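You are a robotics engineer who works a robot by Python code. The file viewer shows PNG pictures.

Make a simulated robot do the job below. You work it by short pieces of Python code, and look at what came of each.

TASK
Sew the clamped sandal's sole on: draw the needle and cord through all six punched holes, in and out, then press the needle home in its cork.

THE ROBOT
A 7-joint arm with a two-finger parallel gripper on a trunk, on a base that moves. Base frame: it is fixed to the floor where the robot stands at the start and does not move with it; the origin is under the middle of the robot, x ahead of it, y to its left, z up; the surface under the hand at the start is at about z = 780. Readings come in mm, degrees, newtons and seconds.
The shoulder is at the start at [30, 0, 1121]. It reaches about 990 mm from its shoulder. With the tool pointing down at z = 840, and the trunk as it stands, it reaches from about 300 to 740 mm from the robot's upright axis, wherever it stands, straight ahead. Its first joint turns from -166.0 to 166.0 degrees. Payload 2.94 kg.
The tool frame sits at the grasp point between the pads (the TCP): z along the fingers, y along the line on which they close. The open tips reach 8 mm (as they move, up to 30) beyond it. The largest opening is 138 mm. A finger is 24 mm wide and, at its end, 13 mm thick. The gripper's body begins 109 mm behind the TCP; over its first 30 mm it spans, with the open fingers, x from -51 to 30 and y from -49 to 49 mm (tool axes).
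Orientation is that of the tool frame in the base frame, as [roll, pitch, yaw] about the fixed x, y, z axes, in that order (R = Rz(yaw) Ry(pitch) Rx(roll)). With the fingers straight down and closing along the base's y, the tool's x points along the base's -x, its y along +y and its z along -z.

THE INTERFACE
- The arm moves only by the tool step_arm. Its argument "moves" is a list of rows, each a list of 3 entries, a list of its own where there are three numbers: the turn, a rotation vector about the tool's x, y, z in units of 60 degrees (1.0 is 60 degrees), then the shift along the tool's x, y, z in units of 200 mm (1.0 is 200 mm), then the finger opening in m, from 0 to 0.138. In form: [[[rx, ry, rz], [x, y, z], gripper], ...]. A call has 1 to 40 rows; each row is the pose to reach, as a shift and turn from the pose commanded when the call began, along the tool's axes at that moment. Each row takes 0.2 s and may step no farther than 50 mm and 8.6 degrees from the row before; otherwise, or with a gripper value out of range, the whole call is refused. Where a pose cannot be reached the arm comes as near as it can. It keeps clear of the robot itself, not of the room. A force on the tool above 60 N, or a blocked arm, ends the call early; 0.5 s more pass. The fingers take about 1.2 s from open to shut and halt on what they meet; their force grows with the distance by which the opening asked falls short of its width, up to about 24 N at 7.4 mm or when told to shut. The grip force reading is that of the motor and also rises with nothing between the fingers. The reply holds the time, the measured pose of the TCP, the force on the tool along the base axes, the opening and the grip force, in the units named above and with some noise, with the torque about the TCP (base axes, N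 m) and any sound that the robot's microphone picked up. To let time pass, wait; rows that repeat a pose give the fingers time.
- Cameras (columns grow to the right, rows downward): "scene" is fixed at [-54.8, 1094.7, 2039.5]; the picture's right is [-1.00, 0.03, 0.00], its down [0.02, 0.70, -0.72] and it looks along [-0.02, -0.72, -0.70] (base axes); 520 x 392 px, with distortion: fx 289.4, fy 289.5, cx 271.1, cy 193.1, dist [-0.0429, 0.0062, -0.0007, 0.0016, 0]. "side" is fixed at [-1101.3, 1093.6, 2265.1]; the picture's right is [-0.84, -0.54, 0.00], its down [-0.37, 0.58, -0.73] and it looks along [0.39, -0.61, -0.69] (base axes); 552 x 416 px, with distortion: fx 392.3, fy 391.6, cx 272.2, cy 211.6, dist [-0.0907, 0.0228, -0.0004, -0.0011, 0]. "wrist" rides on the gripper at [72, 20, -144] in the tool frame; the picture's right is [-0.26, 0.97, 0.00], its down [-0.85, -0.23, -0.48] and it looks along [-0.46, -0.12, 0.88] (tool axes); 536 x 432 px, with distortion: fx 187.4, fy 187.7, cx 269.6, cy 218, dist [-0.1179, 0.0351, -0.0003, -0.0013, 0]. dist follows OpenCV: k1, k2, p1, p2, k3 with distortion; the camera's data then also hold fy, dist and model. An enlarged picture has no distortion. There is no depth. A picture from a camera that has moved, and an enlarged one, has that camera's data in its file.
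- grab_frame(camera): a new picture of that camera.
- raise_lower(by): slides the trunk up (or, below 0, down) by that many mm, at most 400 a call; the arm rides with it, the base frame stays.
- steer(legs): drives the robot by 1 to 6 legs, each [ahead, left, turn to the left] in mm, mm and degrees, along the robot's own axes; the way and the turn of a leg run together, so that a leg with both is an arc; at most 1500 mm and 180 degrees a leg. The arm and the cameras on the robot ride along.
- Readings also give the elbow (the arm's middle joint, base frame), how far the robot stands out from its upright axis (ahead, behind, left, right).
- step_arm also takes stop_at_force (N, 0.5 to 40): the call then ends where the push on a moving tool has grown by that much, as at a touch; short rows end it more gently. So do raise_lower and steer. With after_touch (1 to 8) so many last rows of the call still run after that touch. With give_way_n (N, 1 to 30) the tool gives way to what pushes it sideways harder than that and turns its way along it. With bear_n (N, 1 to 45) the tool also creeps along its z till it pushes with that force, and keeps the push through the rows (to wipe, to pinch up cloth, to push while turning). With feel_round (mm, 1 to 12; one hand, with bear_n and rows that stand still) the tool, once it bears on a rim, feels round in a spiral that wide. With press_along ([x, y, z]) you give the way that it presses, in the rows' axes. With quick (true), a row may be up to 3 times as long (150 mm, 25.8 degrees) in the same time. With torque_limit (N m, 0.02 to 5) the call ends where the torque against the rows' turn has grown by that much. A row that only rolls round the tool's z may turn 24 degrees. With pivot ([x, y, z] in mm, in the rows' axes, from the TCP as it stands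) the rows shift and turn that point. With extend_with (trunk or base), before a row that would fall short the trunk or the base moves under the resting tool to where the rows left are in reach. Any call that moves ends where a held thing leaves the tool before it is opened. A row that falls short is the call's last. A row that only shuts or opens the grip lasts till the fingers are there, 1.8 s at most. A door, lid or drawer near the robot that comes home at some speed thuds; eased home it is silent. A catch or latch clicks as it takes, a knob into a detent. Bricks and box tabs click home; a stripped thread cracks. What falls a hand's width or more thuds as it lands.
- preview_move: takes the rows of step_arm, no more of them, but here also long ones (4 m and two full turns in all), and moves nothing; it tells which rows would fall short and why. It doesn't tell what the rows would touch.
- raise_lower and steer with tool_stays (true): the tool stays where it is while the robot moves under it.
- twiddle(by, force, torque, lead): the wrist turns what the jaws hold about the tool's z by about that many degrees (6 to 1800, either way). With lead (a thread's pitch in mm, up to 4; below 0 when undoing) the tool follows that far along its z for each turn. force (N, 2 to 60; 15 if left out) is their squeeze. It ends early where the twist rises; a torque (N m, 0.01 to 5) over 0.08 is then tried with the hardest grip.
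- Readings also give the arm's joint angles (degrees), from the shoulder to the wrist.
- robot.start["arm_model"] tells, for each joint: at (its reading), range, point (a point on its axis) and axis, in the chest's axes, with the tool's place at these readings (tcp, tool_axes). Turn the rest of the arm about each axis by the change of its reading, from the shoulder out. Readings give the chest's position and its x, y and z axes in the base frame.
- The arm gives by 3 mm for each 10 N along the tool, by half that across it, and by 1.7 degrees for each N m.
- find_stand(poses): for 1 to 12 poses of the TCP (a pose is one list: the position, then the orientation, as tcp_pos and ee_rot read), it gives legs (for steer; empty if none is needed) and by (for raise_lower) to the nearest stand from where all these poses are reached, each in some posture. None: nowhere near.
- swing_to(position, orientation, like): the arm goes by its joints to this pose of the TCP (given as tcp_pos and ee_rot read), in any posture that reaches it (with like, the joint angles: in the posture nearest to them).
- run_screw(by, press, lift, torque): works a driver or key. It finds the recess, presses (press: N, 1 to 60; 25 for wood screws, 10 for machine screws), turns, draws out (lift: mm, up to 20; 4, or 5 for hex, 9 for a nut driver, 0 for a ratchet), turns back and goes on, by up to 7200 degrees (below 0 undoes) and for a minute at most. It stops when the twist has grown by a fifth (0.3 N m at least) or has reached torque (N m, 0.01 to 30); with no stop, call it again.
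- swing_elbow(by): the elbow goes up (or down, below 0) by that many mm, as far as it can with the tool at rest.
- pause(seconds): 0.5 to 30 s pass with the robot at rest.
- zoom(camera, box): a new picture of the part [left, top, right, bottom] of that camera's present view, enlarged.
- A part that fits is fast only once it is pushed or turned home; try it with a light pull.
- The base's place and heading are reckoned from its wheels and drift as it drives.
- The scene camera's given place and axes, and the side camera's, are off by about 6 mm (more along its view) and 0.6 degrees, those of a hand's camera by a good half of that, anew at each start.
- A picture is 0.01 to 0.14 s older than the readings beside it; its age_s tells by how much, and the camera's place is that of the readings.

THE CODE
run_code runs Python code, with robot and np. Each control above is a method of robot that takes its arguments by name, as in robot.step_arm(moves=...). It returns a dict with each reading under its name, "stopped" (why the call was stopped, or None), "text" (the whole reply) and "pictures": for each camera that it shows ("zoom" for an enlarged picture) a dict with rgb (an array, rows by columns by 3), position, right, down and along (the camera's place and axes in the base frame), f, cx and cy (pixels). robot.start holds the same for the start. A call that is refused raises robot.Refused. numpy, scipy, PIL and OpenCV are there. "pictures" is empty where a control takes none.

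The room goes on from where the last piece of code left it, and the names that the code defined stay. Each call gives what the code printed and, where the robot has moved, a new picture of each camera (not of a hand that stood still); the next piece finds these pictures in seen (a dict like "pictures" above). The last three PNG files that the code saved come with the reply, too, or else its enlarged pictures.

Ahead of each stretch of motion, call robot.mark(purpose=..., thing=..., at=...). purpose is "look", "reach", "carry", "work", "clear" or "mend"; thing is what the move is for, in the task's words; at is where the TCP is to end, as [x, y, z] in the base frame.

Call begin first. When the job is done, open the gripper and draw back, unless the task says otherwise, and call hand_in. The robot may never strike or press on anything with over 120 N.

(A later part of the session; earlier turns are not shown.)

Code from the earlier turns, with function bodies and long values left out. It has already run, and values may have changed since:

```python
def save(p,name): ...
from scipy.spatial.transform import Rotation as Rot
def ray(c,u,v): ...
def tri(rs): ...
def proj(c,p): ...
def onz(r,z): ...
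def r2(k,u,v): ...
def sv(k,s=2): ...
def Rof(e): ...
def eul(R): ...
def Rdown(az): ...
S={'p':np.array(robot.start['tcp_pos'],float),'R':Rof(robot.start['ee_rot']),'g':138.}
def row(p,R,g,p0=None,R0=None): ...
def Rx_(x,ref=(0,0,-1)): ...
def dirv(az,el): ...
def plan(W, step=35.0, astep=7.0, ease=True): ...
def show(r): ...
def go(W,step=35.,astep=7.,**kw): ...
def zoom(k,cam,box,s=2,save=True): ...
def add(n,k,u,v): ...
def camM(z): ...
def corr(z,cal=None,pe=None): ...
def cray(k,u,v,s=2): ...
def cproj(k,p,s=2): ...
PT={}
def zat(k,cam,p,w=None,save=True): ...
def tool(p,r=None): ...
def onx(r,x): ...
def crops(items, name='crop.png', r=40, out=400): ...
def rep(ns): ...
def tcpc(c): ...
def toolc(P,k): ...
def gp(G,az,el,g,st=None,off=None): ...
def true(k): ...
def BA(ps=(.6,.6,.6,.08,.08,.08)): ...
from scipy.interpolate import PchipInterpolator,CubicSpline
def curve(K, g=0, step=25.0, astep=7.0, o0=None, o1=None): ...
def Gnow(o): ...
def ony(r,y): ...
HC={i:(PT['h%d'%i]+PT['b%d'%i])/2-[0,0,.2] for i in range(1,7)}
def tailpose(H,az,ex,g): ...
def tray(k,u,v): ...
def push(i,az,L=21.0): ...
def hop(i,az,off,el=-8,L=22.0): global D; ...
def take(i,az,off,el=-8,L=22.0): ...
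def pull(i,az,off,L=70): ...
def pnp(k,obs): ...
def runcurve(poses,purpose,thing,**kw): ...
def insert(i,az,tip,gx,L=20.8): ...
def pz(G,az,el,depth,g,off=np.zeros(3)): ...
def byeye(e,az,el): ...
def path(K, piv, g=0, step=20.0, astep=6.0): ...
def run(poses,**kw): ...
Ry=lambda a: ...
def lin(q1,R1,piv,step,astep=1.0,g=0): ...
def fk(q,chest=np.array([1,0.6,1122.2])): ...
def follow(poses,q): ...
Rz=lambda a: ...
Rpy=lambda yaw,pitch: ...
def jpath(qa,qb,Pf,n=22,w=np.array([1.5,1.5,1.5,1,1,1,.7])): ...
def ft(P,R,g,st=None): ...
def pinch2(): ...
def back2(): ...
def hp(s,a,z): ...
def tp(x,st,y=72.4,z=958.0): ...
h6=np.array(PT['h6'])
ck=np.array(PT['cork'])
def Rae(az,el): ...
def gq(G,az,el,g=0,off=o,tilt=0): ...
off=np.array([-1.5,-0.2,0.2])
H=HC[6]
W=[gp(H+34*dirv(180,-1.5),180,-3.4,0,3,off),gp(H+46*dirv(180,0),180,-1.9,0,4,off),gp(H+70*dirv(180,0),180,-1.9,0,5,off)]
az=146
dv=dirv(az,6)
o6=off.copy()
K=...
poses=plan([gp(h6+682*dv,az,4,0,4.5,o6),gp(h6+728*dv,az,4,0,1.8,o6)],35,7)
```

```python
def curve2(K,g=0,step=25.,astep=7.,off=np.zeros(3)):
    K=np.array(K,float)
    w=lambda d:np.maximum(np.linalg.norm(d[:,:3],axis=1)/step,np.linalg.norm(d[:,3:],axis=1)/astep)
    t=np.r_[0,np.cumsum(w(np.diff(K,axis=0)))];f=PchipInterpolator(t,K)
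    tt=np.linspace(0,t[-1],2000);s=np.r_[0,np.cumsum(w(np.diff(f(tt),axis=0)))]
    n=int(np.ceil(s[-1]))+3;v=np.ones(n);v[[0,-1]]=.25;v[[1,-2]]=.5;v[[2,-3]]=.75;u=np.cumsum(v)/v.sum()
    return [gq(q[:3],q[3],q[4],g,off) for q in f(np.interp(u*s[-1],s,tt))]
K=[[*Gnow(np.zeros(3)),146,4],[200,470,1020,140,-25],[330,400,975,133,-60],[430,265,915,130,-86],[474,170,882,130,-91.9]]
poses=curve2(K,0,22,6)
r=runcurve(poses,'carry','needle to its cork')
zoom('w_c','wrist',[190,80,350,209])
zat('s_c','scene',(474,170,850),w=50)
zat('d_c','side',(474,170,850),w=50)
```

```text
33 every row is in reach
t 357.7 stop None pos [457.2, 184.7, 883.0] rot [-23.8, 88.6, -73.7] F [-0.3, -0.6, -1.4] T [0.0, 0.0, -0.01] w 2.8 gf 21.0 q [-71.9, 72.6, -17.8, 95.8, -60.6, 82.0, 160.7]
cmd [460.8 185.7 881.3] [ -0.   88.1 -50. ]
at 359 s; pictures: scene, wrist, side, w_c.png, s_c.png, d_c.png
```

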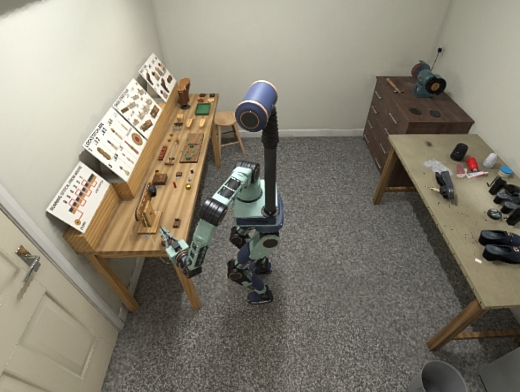

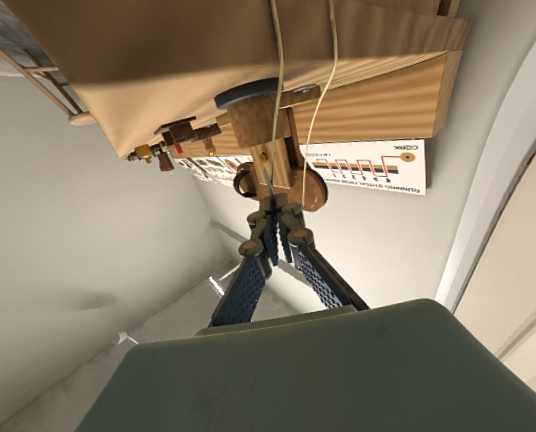

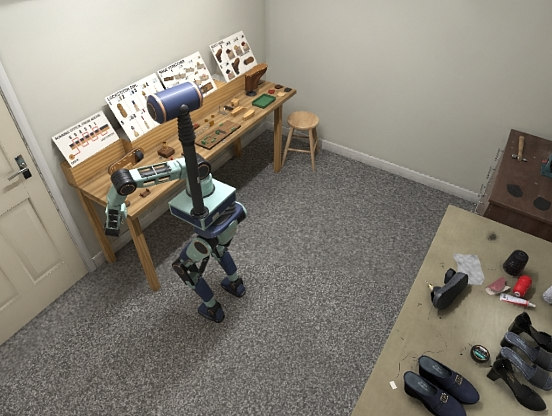

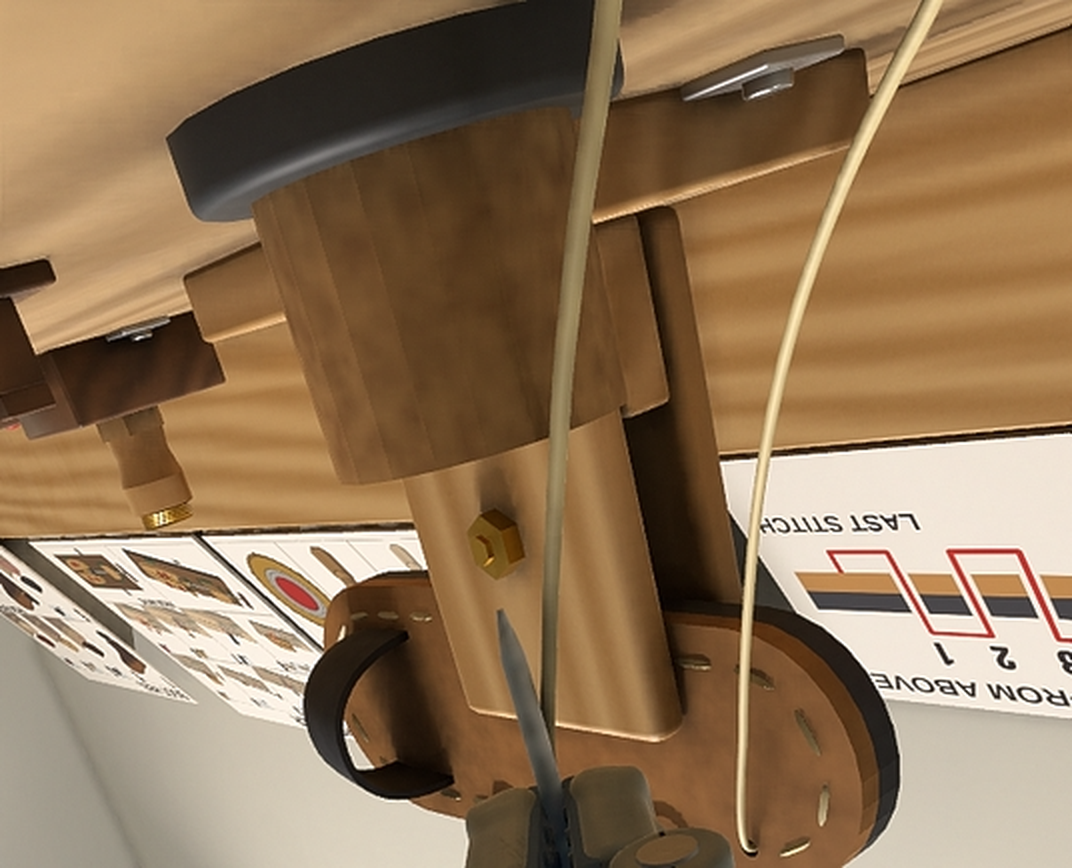

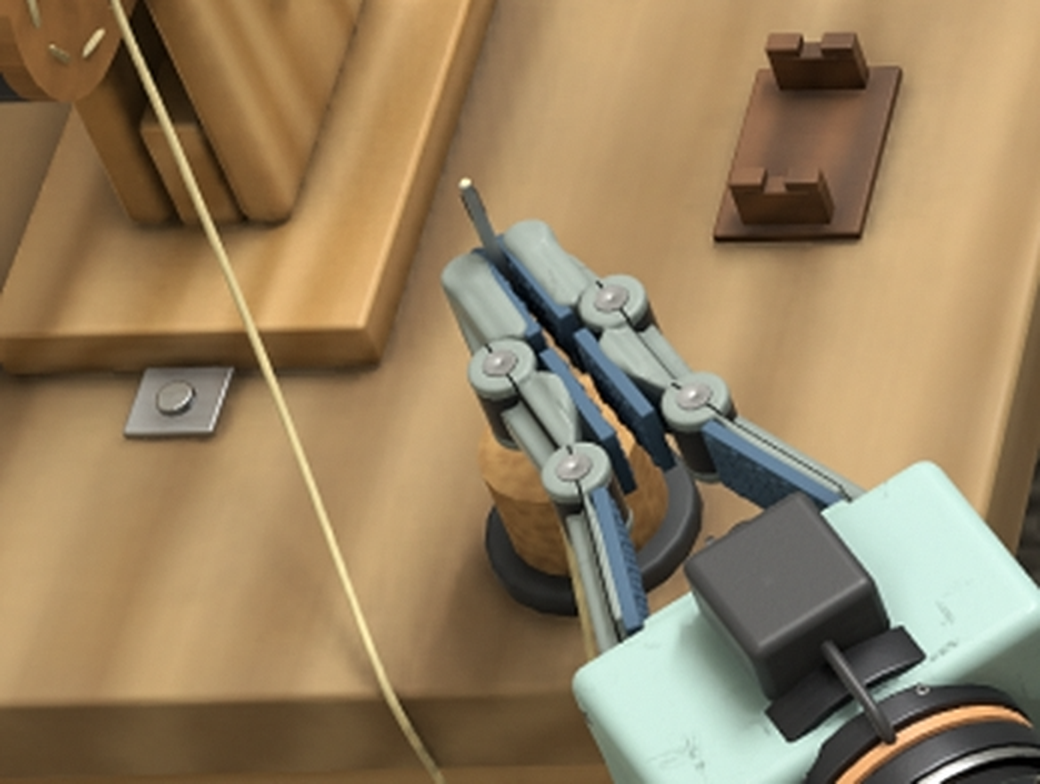

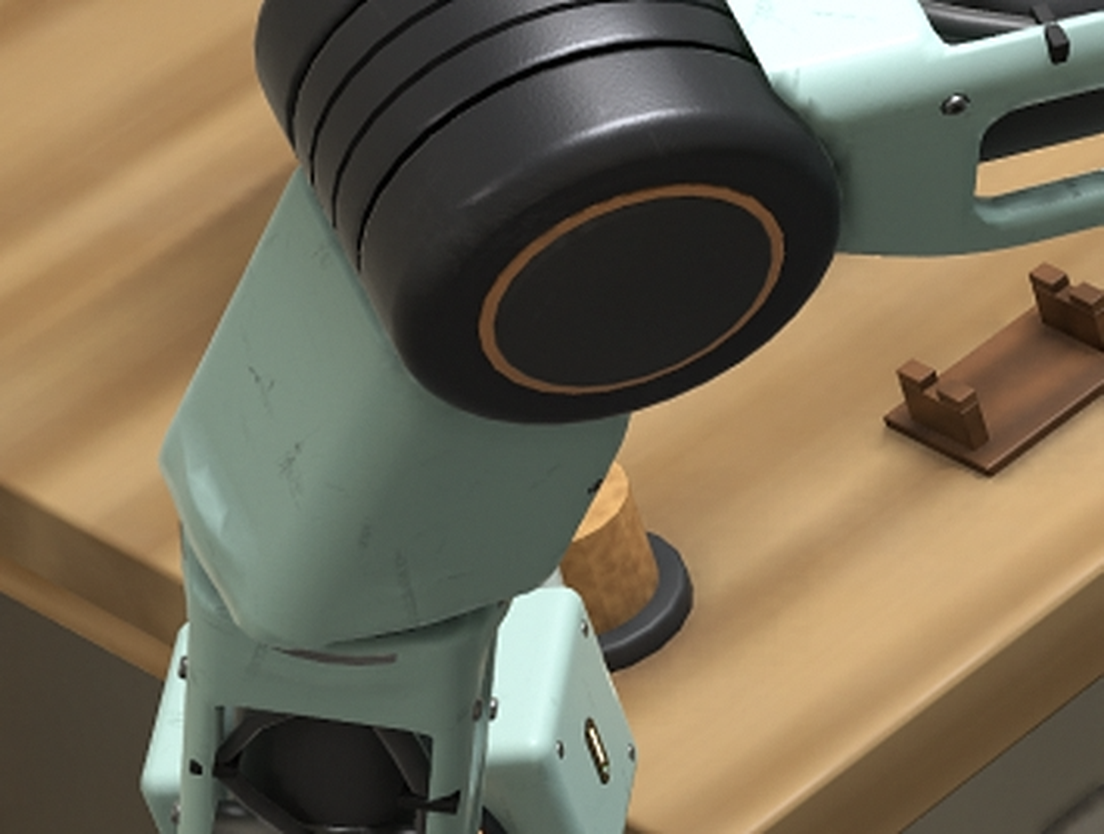

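```python
zoom('w_d','wrist',[210,85,320,174])
zoom('w_e','wrist',[235,135,335,216])
zat('s_e','scene',(474,170,880),w=26)
print({k:np.round(v,1) for k,v in PT.items()})
for k in ['w_d','w_e']: print({n:np.round(cproj(k,PT[n]),1) for n in ['h6','boltL','cork']})
```

```text
{'knot': array([583.4, -27.7, 965.5]), 'h1': array([585.1, -10.8, 963.6]), 'h2': array([585.1,  10. , 960.8]), 'h3': array([585.1,  30.8, 959.2]), 'h4': array([585.1,  51.6, 958.6]), 'h5': array([585.1,  72.4, 958.1]), 'h6': array([585.1,  93.2, 957.8]), 'boltL': array([594.2, 126.8, 785.7]), 'nut': array([564. ,  34.5, 867.2]), 'needle_eye': array([444.5,  -1. , 801.2]), 'needle_tip': array([442.5,  80.3, 800.6]), 'cork': array([474. , 169.6, 820.9]), 'sign_tl': array([ 945.4,  205.2, 1086.5]), 'sign_tr': array([ 945. , -152.5, 1087.4]), 'sign_br': array([ 845.9, -152. ,  916.6]), 'sign_bl': array([850.3, 201.7, 912.9]), 'sign2_bl': array([ 753.8, -172.6,  915.4]), 'sign2_tl': array([ 901.5, -170.6, 1175.2]), 'boltR': array([594.3, -57. , 785.7]), 'rest_a': array([424.5,  74.3, 782.6]), 'rest_b': array([463.9,  74.3, 782.3]), 'rest_c': array([463.9,  14.8, 782.8]), 'rest_d': array([424.4,  14.9, 783.2]), 'post_a': array([436.6,  68.5, 801.8]), 'post_b': array([451.7,  68.6, 801. ]), 'post_c': array([451.6,  20.4, 801. ]), 'post_d': array([436.6,  20.5, 801.9]), 'fA': array([461.7,  48.3, 932.8]), 'fB': array([435.7,  48.2, 933.5]), 'fC': array([459.1,  30.1, 938. ]), 'pinA': array([475. ,  50.8, 971.9]), 'pinB': array([422.2,  49.9, 969.5]), 'fA2': array([450.8,  50.9, 819.7]), 'fB2': array([433. ,  50.3, 819.6]), 'tip3': array([443.8,  80.5, 802.5]), 'boltB': array([ 624. , -267.8,  785.9]), 'boltC': array([ 514.5, -348.6,  786.8]), 'red': array([ 513.9, -259.9,  829.7]), 'brass': array([ 429.3, -249.5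,  825.4]), 'grey': array([ 434.7, -323.5,  806.1]), 'blue': array([ 429.2, -399.6,  814.6]), 'tip4': array([571.7,  -9.9, 964.2]), 'eye4': array([490.1, -10.3, 963.5]), 'eye5': array([531. , -10.8, 963.4]), 'eye6': array([531.7, -10.3, 955.4]), 'tip5': array([613.1, -10.9, 962.9]), 'tip6': array([613. , -10.7, 965.8]), 'tip9': array([655.5, -11. , 953.7]), 'tip8': array([656.3, -11.4, 963.6]), 'b1': array([601.4, -10.7, 963.6]), 'b3': array([601.3,  30.8, 959.3]), 'b4': array([601.3,  51.6, 958.5]), 'b2': array([601.4,  10. , 960.8]), 'b5': array([601.3,  72.4, 958.1]), 'b6': array([601.3,  93.2, 957.8]), 'tip10': array([655.8, -11.1, 954.8]), 'tip12': array([607.3,   8.9, 961.8]), 'knot_tip': array([580.5, -27.4, 965.2])}
{'h6': array([ 890.1, 1154.1]), 'boltL': array([918.7,  67. ]), 'cork': array([505.6, 574.4])}
{'h6': array([728.5, 763.8]), 'boltL': array([ 761.7, -497.5]), 'cork': array([282.4,  91.2])}
at 359 s; pictures: w_d.png, w_e.png, s_e.png
```

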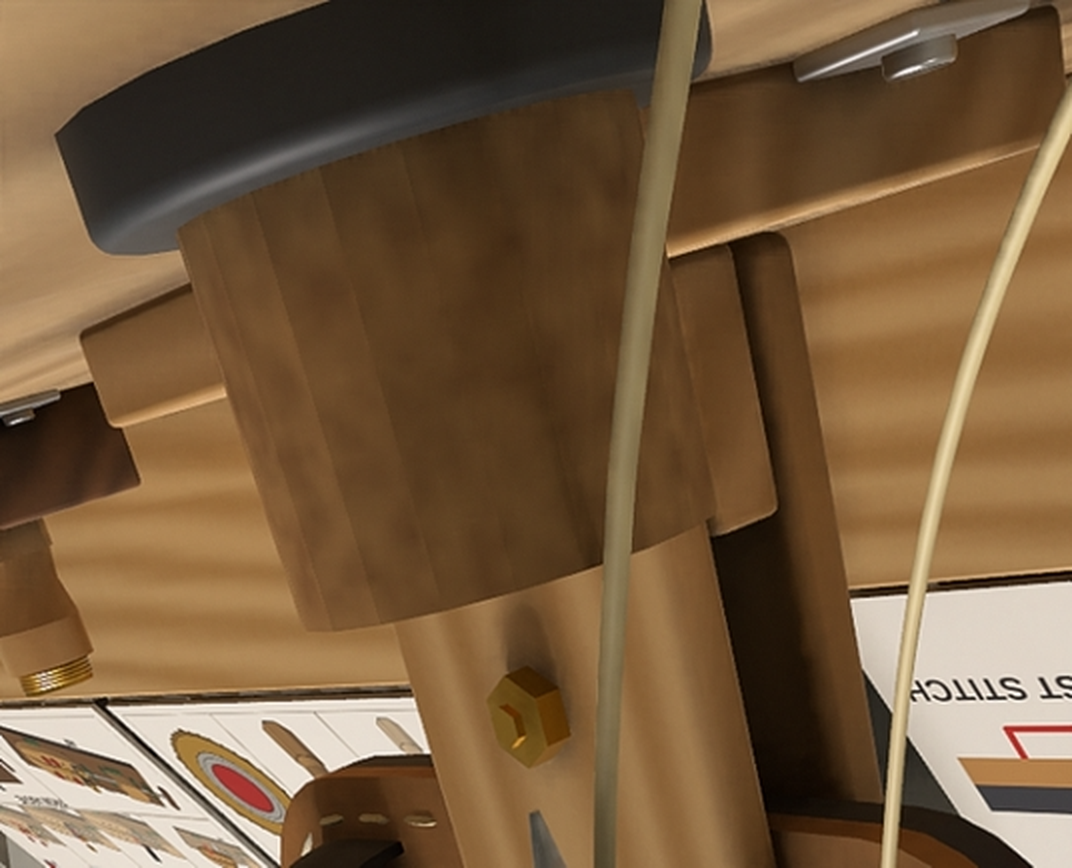

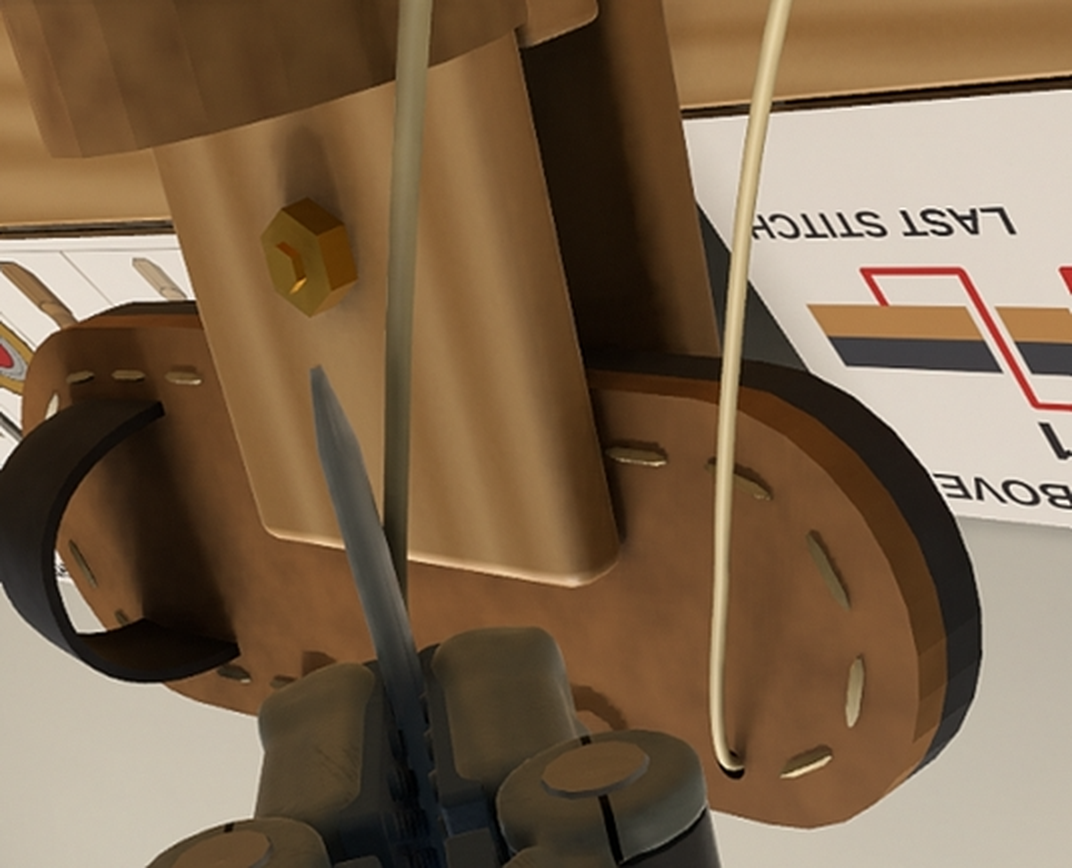

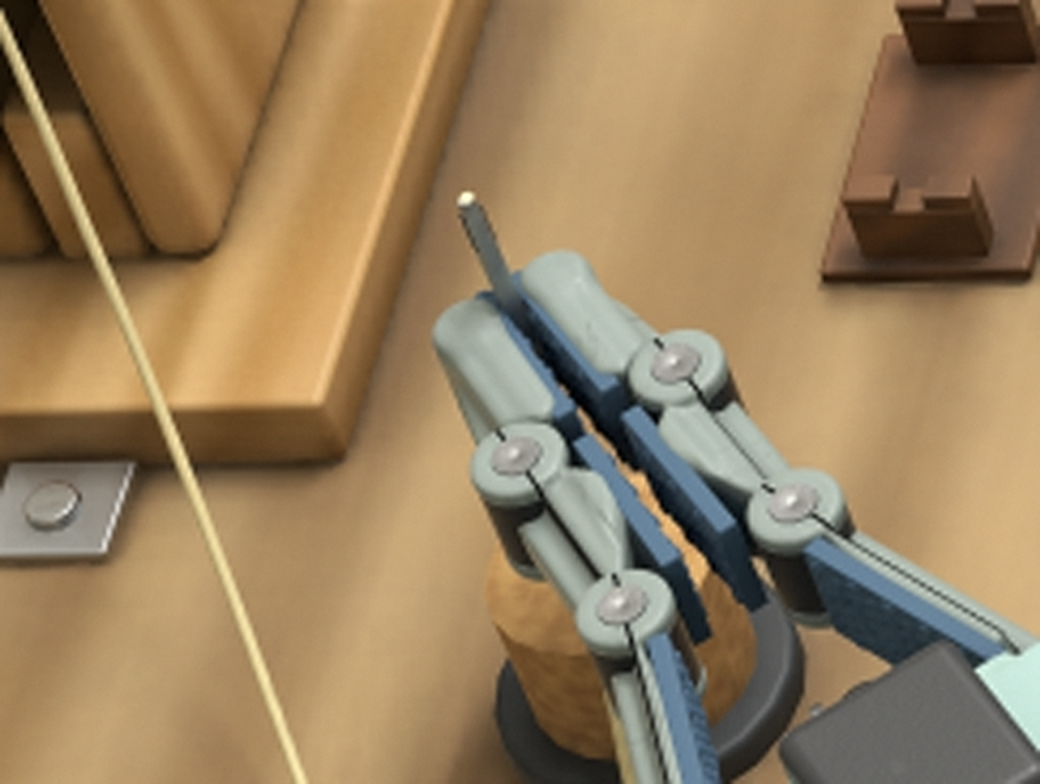

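```python
def conv(k,uv,k2):
    o,d=cray(k,*uv);return tuple(cproj(k2,o+200*d))
o,d1=cray('w_d',305,629);_,d2=cray('w_d',715,517);dm=(d1+d2)/np.linalg.norm(d1+d2)
cm=tuple(cproj('w_d',o+160*dm));print(cm)
p,R=pnp('w_d',{'cork':cm,'boltL':(921,68),'h6':conv('w_e',(731,764),'w_d')})
o,_=cray('w_d',0,0);print('cork radius',np.linalg.norm((ck-o)[:2])*np.linalg.norm(d1-d2)/2)
oo,dd=tray('w_e',317,368);tt=oo+dd*(19.1-oo[2])/dd[2];print('tip in tool',tt)
tipw=p+R@tt;eyew=p+R@[-41,0.1,21.8];print('tip',tipw,'eye',eyew,ck)
eyes=onz(cray('s_e',467,201),eyew[2]);print('eye scene',eyes,R.T@(eyes-p))
for uv in [(517,455),(674,363),(623,603),(793,502)]:
    q=onz(cray('s_e',*uv),(p+R@[-16,0,0])[2]);print('pin',R.T@(q-p))
print(R)
```

```text
(np.float64(508.48965675135173), np.float64(573.4125815703615))
res [ 0.2  0.3 -0.  -0.4 -0.4 -0. ] true-cmd [-4.5  0.5  0.5] [-24.2  88.6 -74.3]
cork radius 19.596815051540837
tip in tool [40.1  0.2 19.1]
tip [468.9 170.8 842.1] eye [470.1 170.5 923.2] [474.  169.6 820.9]
eye scene [470.5 169.8 923.2] [-41.   -0.1  22.6]
pin [-16.4  14.7 -11.3]
pin [-16.1 -14.5 -10.8]
pin [-17.3  15.7 -51.7]
pin [-17.  -15.6 -51.4]
[[ 0.   0.8  0.6]
 [-0.   0.6 -0.8]
 [-1.  -0.   0. ]]
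at 359 s; pictures: none, as the robot has not moved
```

```python
tipw=tipw+np.array([0.3,-0.4,0]);piv=tt.copy()
v=(eyew-(p+R@tt));v/=np.linalg.norm(v);dR=Rot.from_rotvec(np.cross(v,[0,0,1])).as_matrix()
ot=tipw-(S['p']+S['R']@piv);R1=dR@S['R']
w=(ck+[0,0,5]-ot-R1@piv,R1,0,4)
robot.mark(purpose='carry',thing='needle to its cork',at=w[0].tolist())
r=go([w],stop_at_force=4)
zoom('w_d','wrist',[215,110,325,199])
zat('s_e','scene',(474,170,865),w=26)
print({n:np.round(cproj('w_d',PT[n]),1) for n in ['h6','boltL','cork']})
```

```text
t 360.2 stop None pos [460.3, 185.9, 865.4] rot [-14.8, 88.0, -64.9] F [-0.1, 0.9, -0.2] T [0.0, 0.0, 0.05] w 2.8 gf 21.5 q [-71.4, 75.8, -17.8, 92.9, -60.3, 82.4, 160.9]
cmd [465.1 185.  864.9] [ 11.1  87.4 -38.9]  
{'h6': array([844.2, 997.9]), 'boltL': array([871.6, -65.2]), 'cork': array([456.8, 516.5])}
at 360 s; pictures: scene, wrist, side, w_d.png, s_e.png
```

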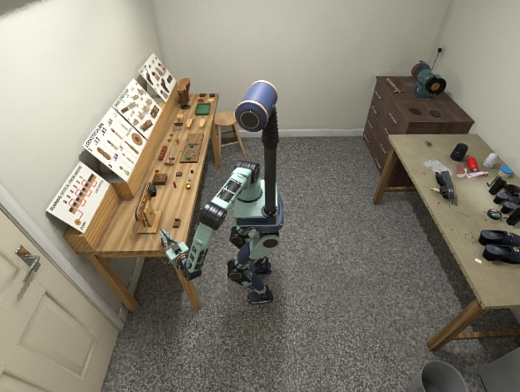

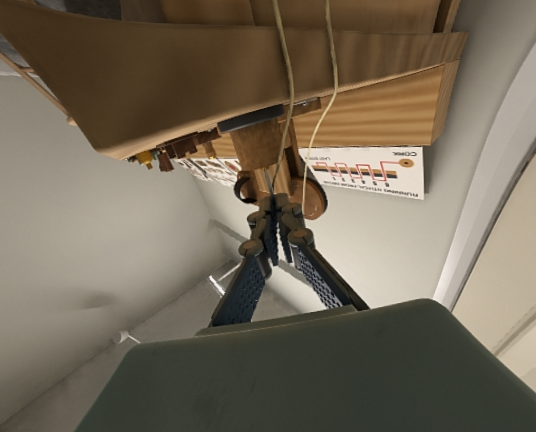

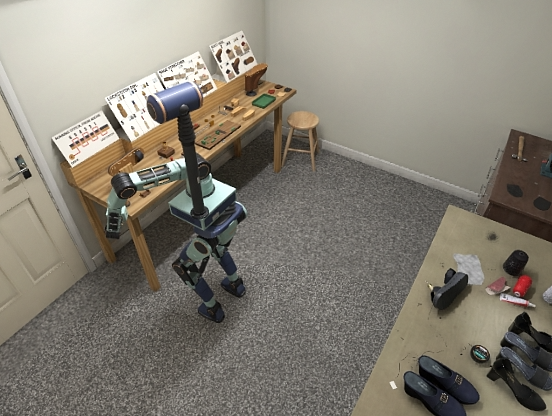

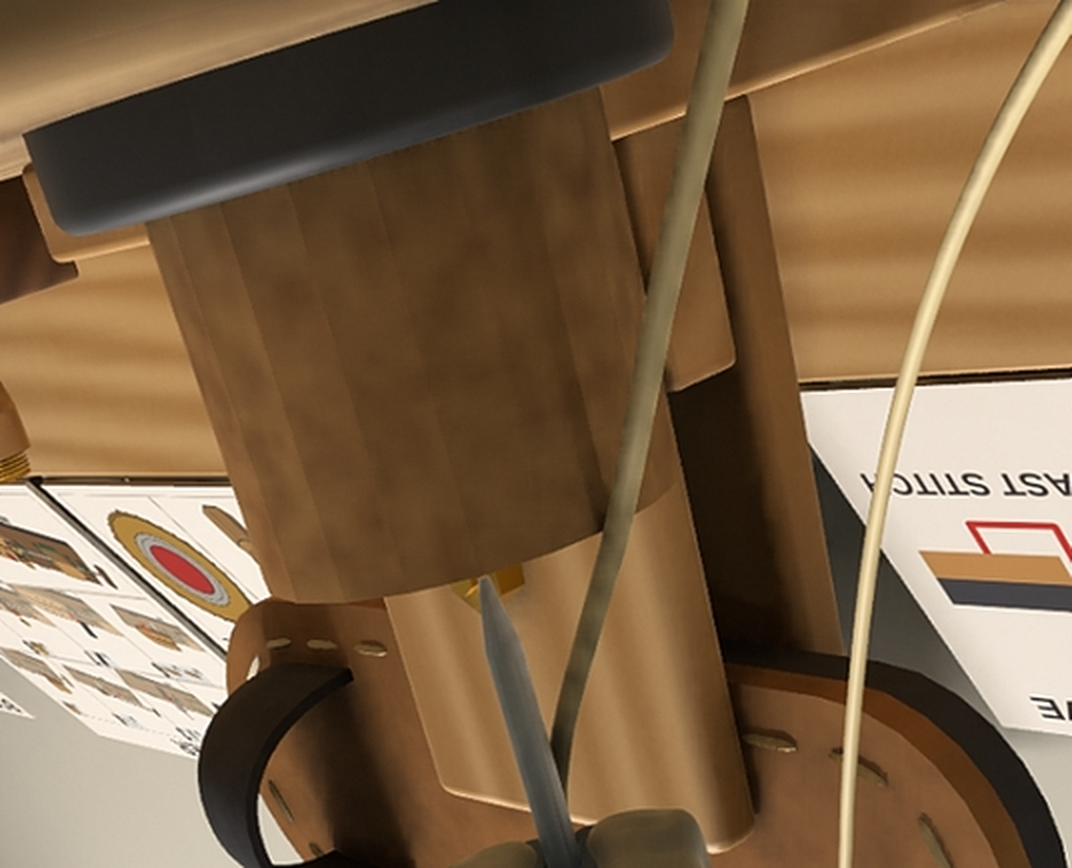

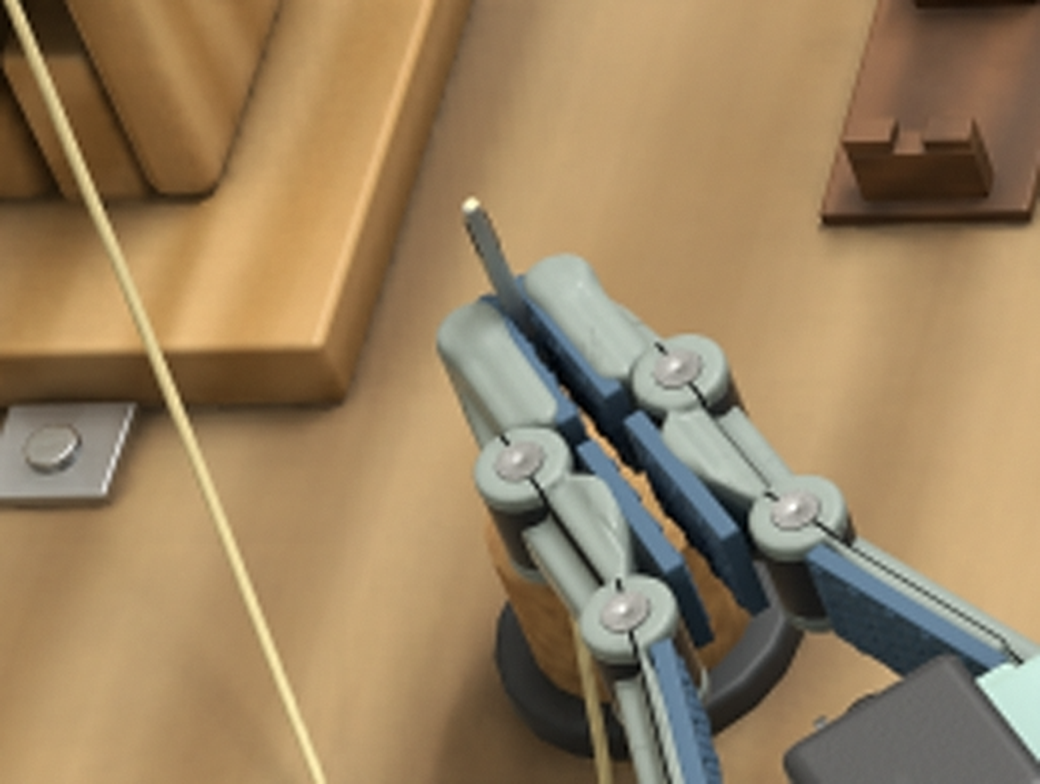

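```python
o,d1=cray('w_d',270,596);_,d2=cray('w_d',681,482);dm=(d1+d2)/np.linalg.norm(d1+d2)
cm=tuple(cproj('w_d',o+160*dm));print(cm)
p,R=pnp('w_d',{'cork':cm})
tipw=p+R@tt;eyew=p+R@[-41,0.1,21.8];print('tip',tipw,'eye',eyew,ck)
eyes=onz(cray('s_e',472,207),eyew[2]);print('eye scene',eyes,R.T@(eyes-p))
for uv in [(520,461),(677,369),(625,610),(795,509)]:
    q=onz(cray('s_e',*uv),(p+R@[-16,0,0])[2]);print('pin',R.T@(q-p))
print(R.T@(ck-tipw))
```

```text
(np.float64(474.4086985209947), np.float64(539.3026967606002))
res [-0.3 -0.3] true-cmd [-4.8  1.4 -1. ] [-13.9  88.  -63.9]
tip [473.3 170.6 824.5] eye [473.7 171.  905.6] [474.  169.6 820.9]
eye scene [474.4 169.4 905.6] [-40.9  -0.4  23.5]
pin [-16.5  14.7 -10.7]
pin [-16.2 -14.8 -10.4]
pin [-17.9  15.8 -51.4]
pin [-17.6 -15.7 -51.2]
[ 3.6 -0.1  1.1]
at 360 s; pictures: none, as the robot has not moved
```

```python
zt0=tipw[2]-S['p'][2];zr0=tipw[2]-S['r']['tcp_pos'][2]
w=(S['p']+[0,0,-30],None,0,2)
robot.mark(purpose='work',thing='needle home in its cork',at=w[0].tolist())
r=go([w],stop_at_force=4)
print('depth cmd',ck[2]-(S['p'][2]+zt0),'read',ck[2]-(r['tcp_pos'][2]+zr0));print(r['text'])
zoom('w_d','wrist',[215,135,325,224])
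zat('s_e','scene',(474,170,850),w=30)
```

```text
t 363.4 stop stopped in row 13: the force on the tool changed by as much as was asked; the commanded pose now lies on the row's line, as far along as the tool got pos [461.7, 185.9, 846.2] rot [-2.4, 87.9, -52.4] F [-0.7, -0.1, 0.4] T [0.06, 0.02, 0.03] w 2.8 gf 20.9 q [-71.2, 79.1, -17.6, 90.3, -59.6, 82.5, 161.8]
cmd [465.1 185.  846.2] [ 11.1  87.4 -38.9] snap 
depth cmd 15.185409147558744 read 15.664140939605545
t: 363.4
tcp_pos: [461.7, 185.9, 846.2]
ee_rot: [-2.4, 87.9, -52.4]
ft_force: [-0.7, -0.1, 0.4]
torque: [0.06, 0.02, 0.03]
grip_width: 2.8
grip_force: 20.9
joint angles: [-71.2, 79.1, -17.6, 90.3, -59.6, 82.5, 161.8]
elbow: [157.8, 336.0, 1156.9]
joints allow a turn about the tool's z of: [60.0, -340.0]
trunk travel left (down, up): [-341.0, 113.0]
robot x, y, heading: [0.3, -2.4, 0.1]
stands out: [489.0, 283.0, 448.0, 283.0]
chest position: [0.1, 0.5, 1120.9]
chest axes: [[1.0, 0.0, 0.0001], [0.0, 1.0, 0.0], [-0.0001, 0.0, 1.0]]
heard: snap
stopped in row 13: the force on the tool changed by as much as was asked; the commanded pose now lies on the row's line, as far along as the tool got
at 363 s; pictures: scene, wrist, side, w_d.png, s_e.png
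```

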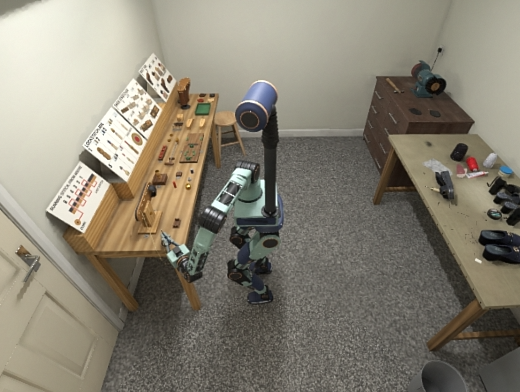

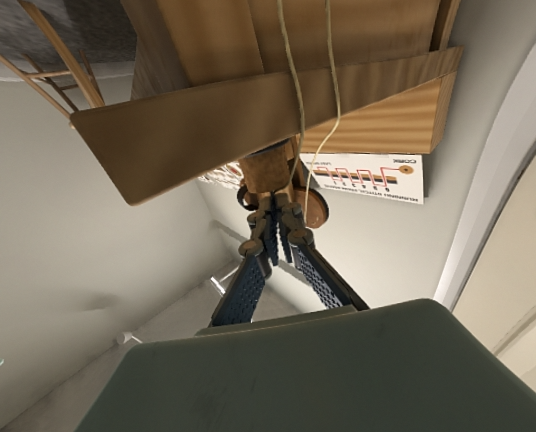

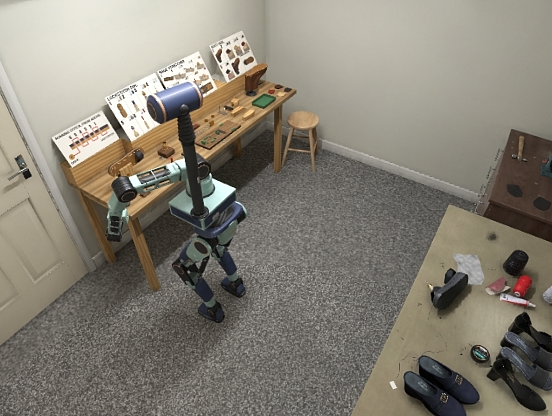

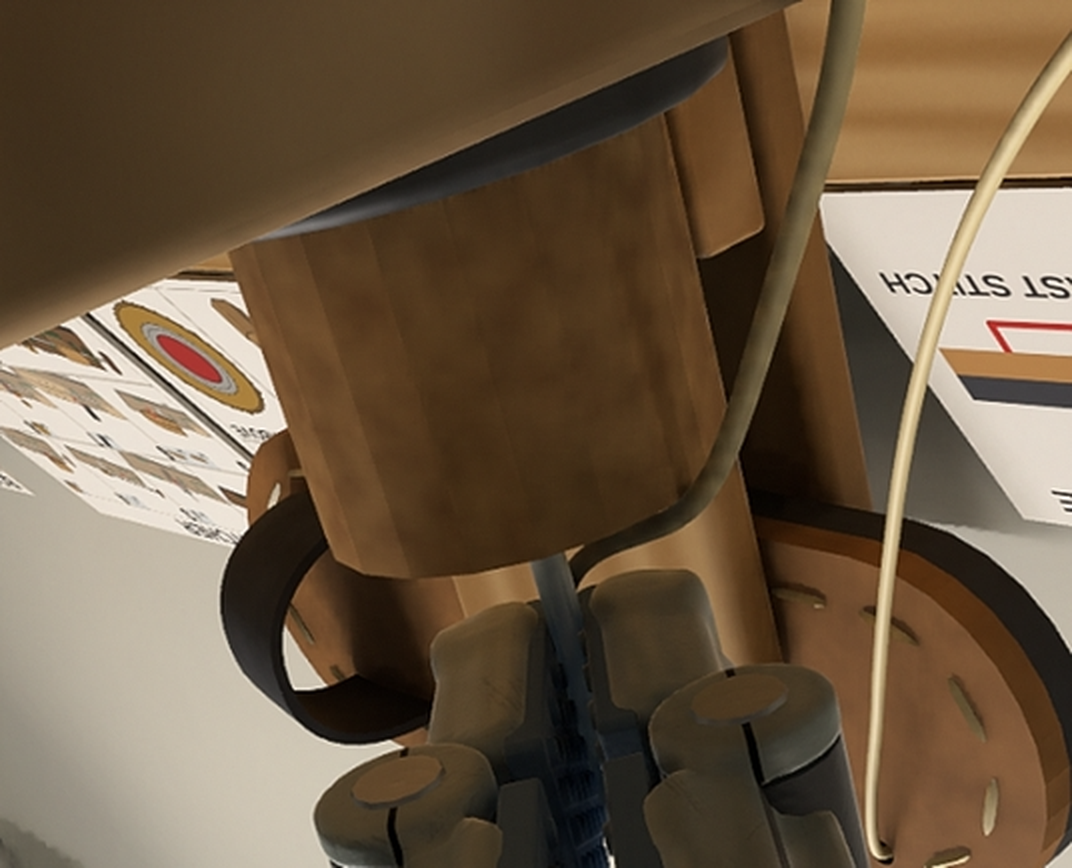

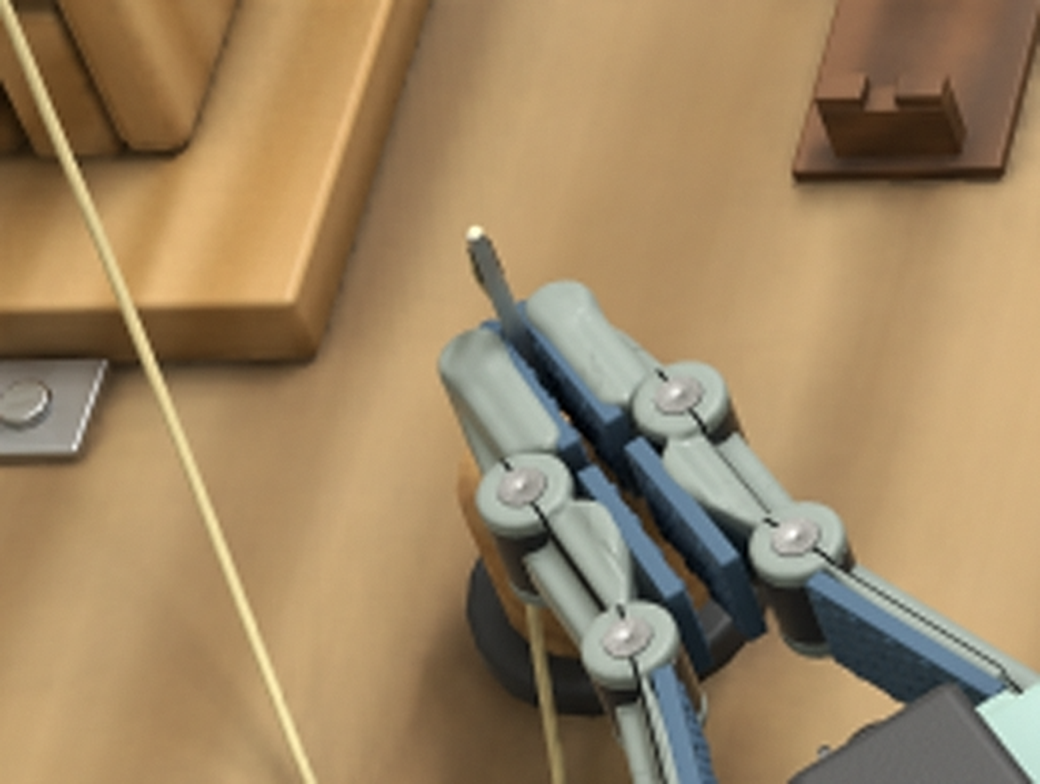

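```python
pz=S['p'].copy()
w=(S['p']+[0,0,-8],None,0,0.5)
robot.mark(purpose='work',thing='needle home in its cork',at=w[0].tolist())
r=go([w],stop_at_force=9)
print('depth cmd',ck[2]-(S['p'][2]+zt0),'read',ck[2]-(r['tcp_pos'][2]+zr0))
zoom('w_d','wrist',[215,135,325,224])
zat('s_e','scene',(474,170,850),w=30)
```

```text
t 365.6 stop stopped in row 9: the force on the tool changed by as much as was asked; the commanded pose now lies on the row's line, as far along as the tool got pos [461.8, 185.9, 846.2] rot [-2.3, 87.8, -52.4] F [-0.5, 0.3, 0.6] T [0.02, 0.03, 0.02] w 2.8 gf 20.9 q [-71.3, 79.1, -17.7, 90.2, -59.6, 82.5, 161.8]
cmd [465.1 185.  843.7] [ 11.1  87.4 -38.9]  
depth cmd 17.685409147558744 read 15.664140939605545
at 366 s; pictures: scene, wrist, side, w_d.png, s_e.png
```

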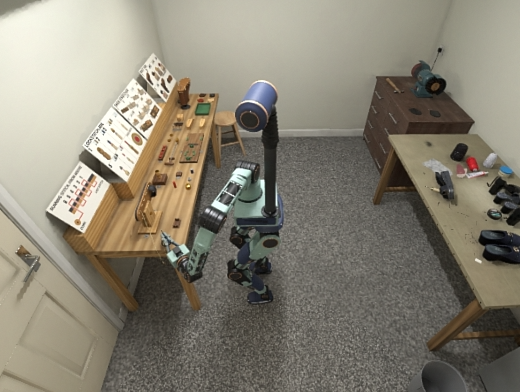

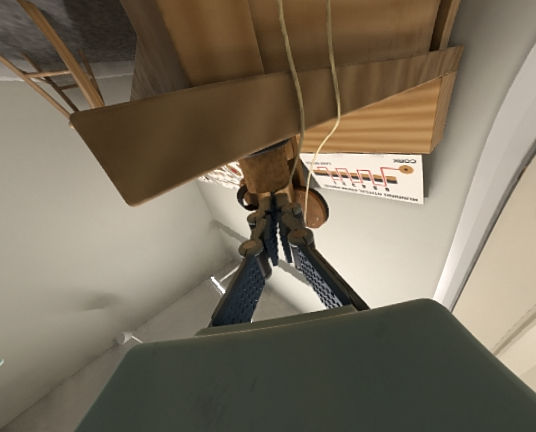

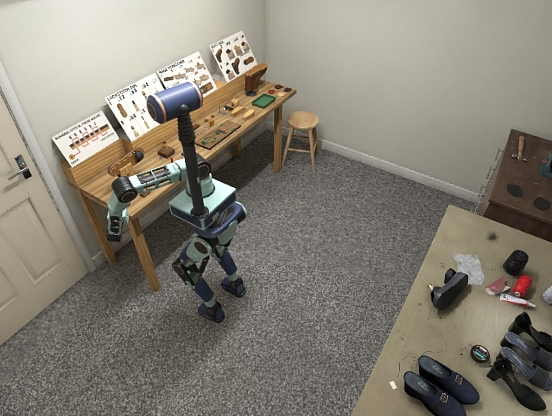

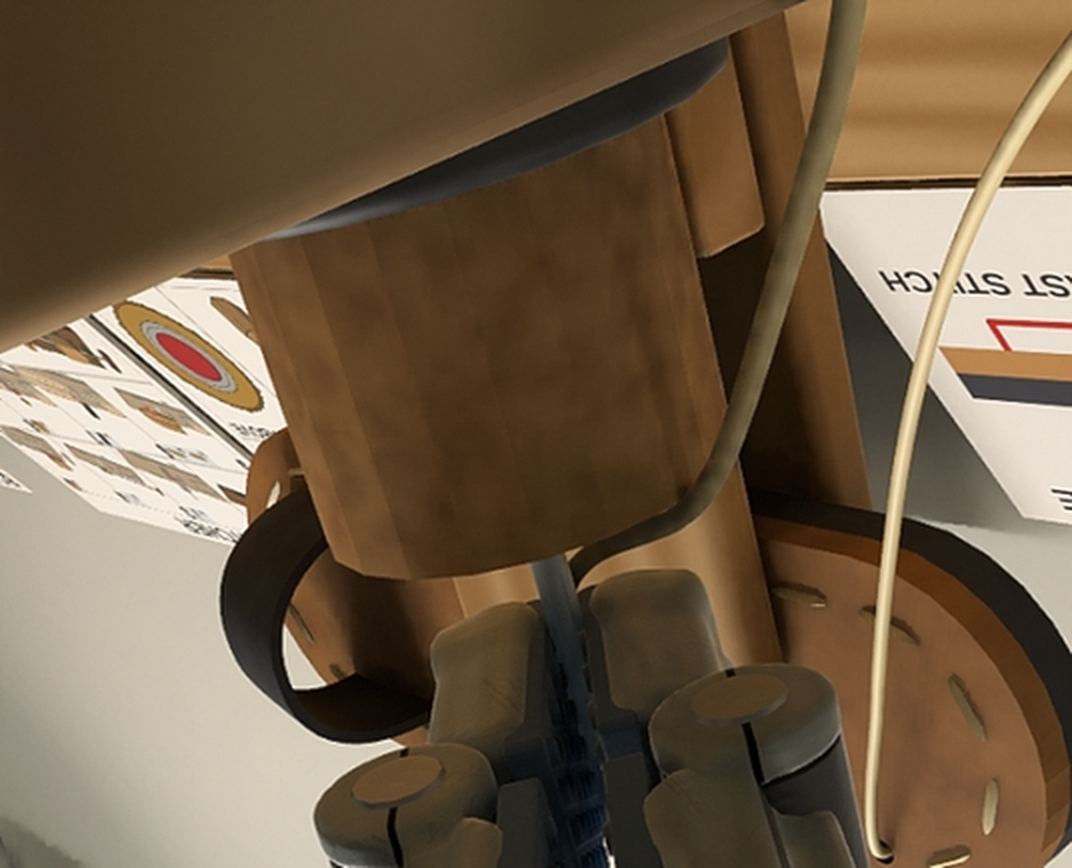

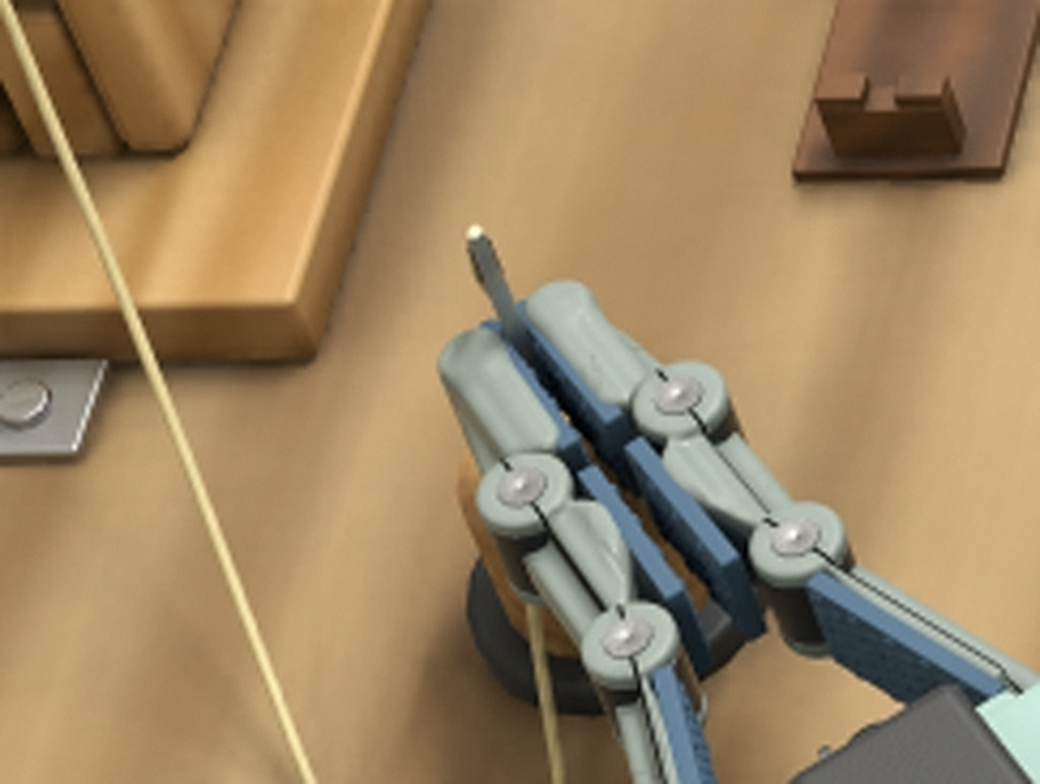

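```python
w=(S['p']+[0,0,3.6],None,0,0.3)
robot.mark(purpose='work',thing='needle in its cork, light pull',at=w[0].tolist())
r=go([w],stop_at_force=2.5)
print('read depth',ck[2]-(r['tcp_pos'][2]+zr0));print(r['text'])
zoom('w_d','wrist',[215,135,325,224])
```

```text
t 367.2 stop stopped in row 5: the force on the tool changed by as much as was asked; the commanded pose now lies on the row's line, as far along as the tool got pos [461.8, 185.9, 846.7] rot [-2.9, 87.6, -53.0] F [-0.5, -0.1, 0.8] T [-0.03, -0.02, -0.01] w 2.8 gf 21.0 q [-71.3, 79.2, -17.7, 90.2, -59.6, 82.5, 161.8]
cmd [465.1 185.  845.1] [ 11.1  87.4 -38.9] pop 
read depth 15.164140939605545
t: 367.2
tcp_pos: [461.8, 185.9, 846.7]
ee_rot: [-2.9, 87.6, -53.0]
ft_force: [-0.5, -0.1, 0.8]
torque: [-0.03, -0.02, -0.01]
grip_width: 2.8
grip_force: 21.0
joint angles: [-71.3, 79.2, -17.7, 90.2, -59.6, 82.5, 161.8]
elbow: [154.9, 336.2, 1156.1]
joints allow a turn about the tool's z of: [60.0, -340.0]
trunk travel left (down, up): [-341.0, 113.0]
robot x, y, heading: [0.3, -2.4, 0.1]
stands out: [489.0, 283.0, 448.0, 283.0]
chest position: [0.0, 0.5, 1121.0]
chest axes: [[1.0, 0.0, 0.0001], [0.0, 1.0, 0.0], [-0.0001, 0.0, 1.0]]
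heard: pop
stopped in row 5: the force on the tool changed by as much as was asked; the commanded pose now lies on the row's line, as far along as the tool got
at 367 s; pictures: scene, wrist, side, w_d.png
```

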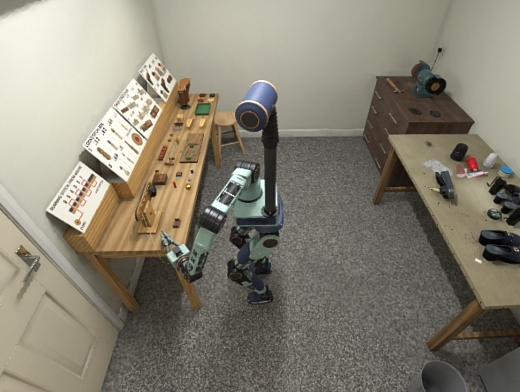

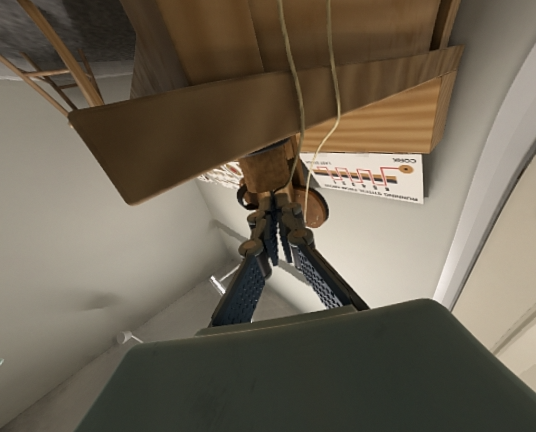

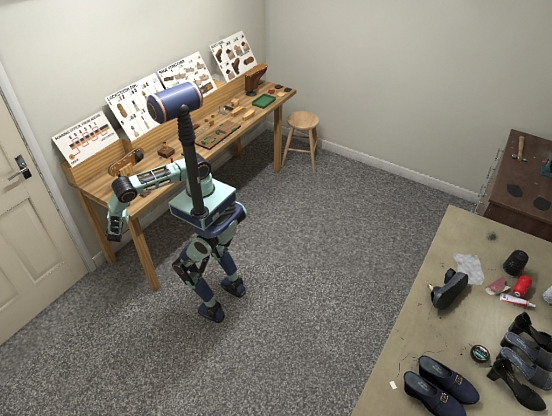

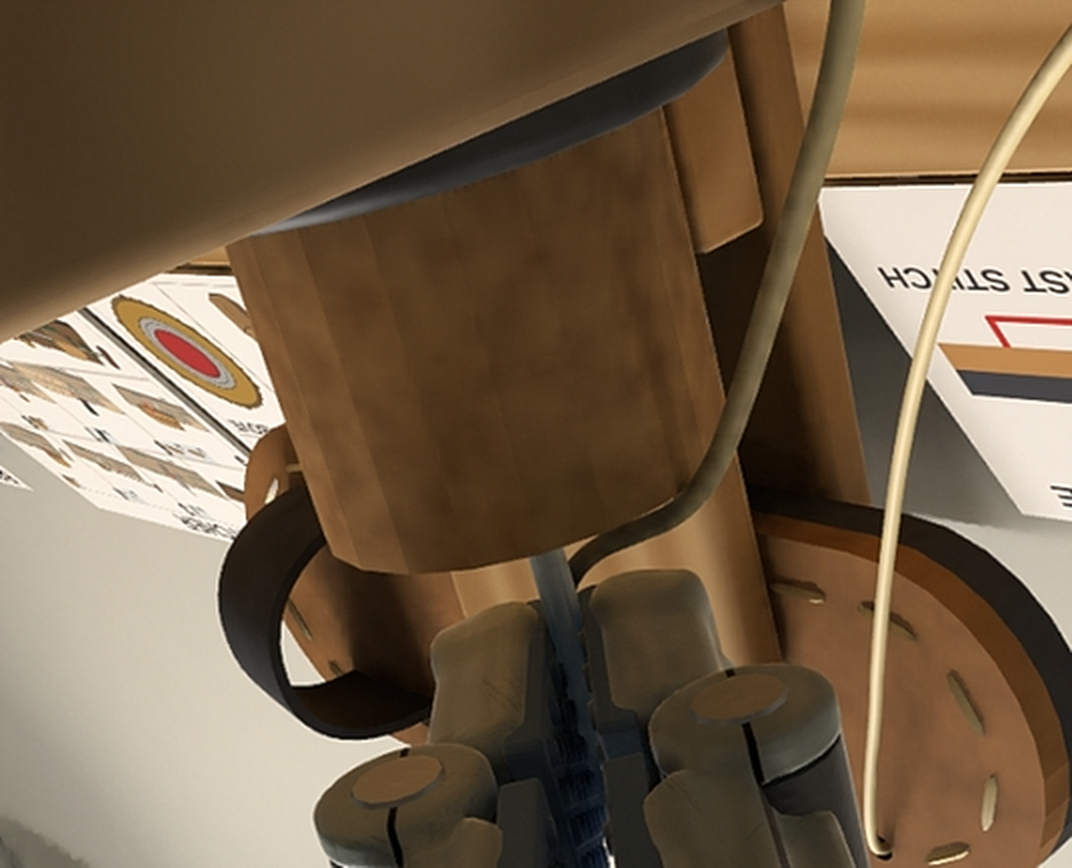

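```python
w=(S['p']+[0,0,19],None,0,4)
robot.mark(purpose='work',thing='needle, lifted clear of its cork',at=w[0].tolist())
r=go([w],stop_at_force=6)
print('read depth',ck[2]-(r['tcp_pos'][2]+zr0))
zoom('w_d','wrist',[215,110,325,199])
zat('s_e','scene',(474,170,865),w=26)
```

```text
t 368.6 stop None pos [460.3, 185.2, 865.7] rot [-3.7, 87.7, -53.7] F [-0.5, 0.6, 0.1] T [-0.01, 0.02, -0.01] w 2.8 gf 20.3 q [-71.8, 76.2, -18.3, 92.8, -59.9, 82.2, 161.2]
cmd [465.1 185.  864.1] [ 11.1  87.4 -38.9]  
read depth -3.835859060394455
at 369 s; pictures: scene, wrist, side, w_d.png, s_e.png
```

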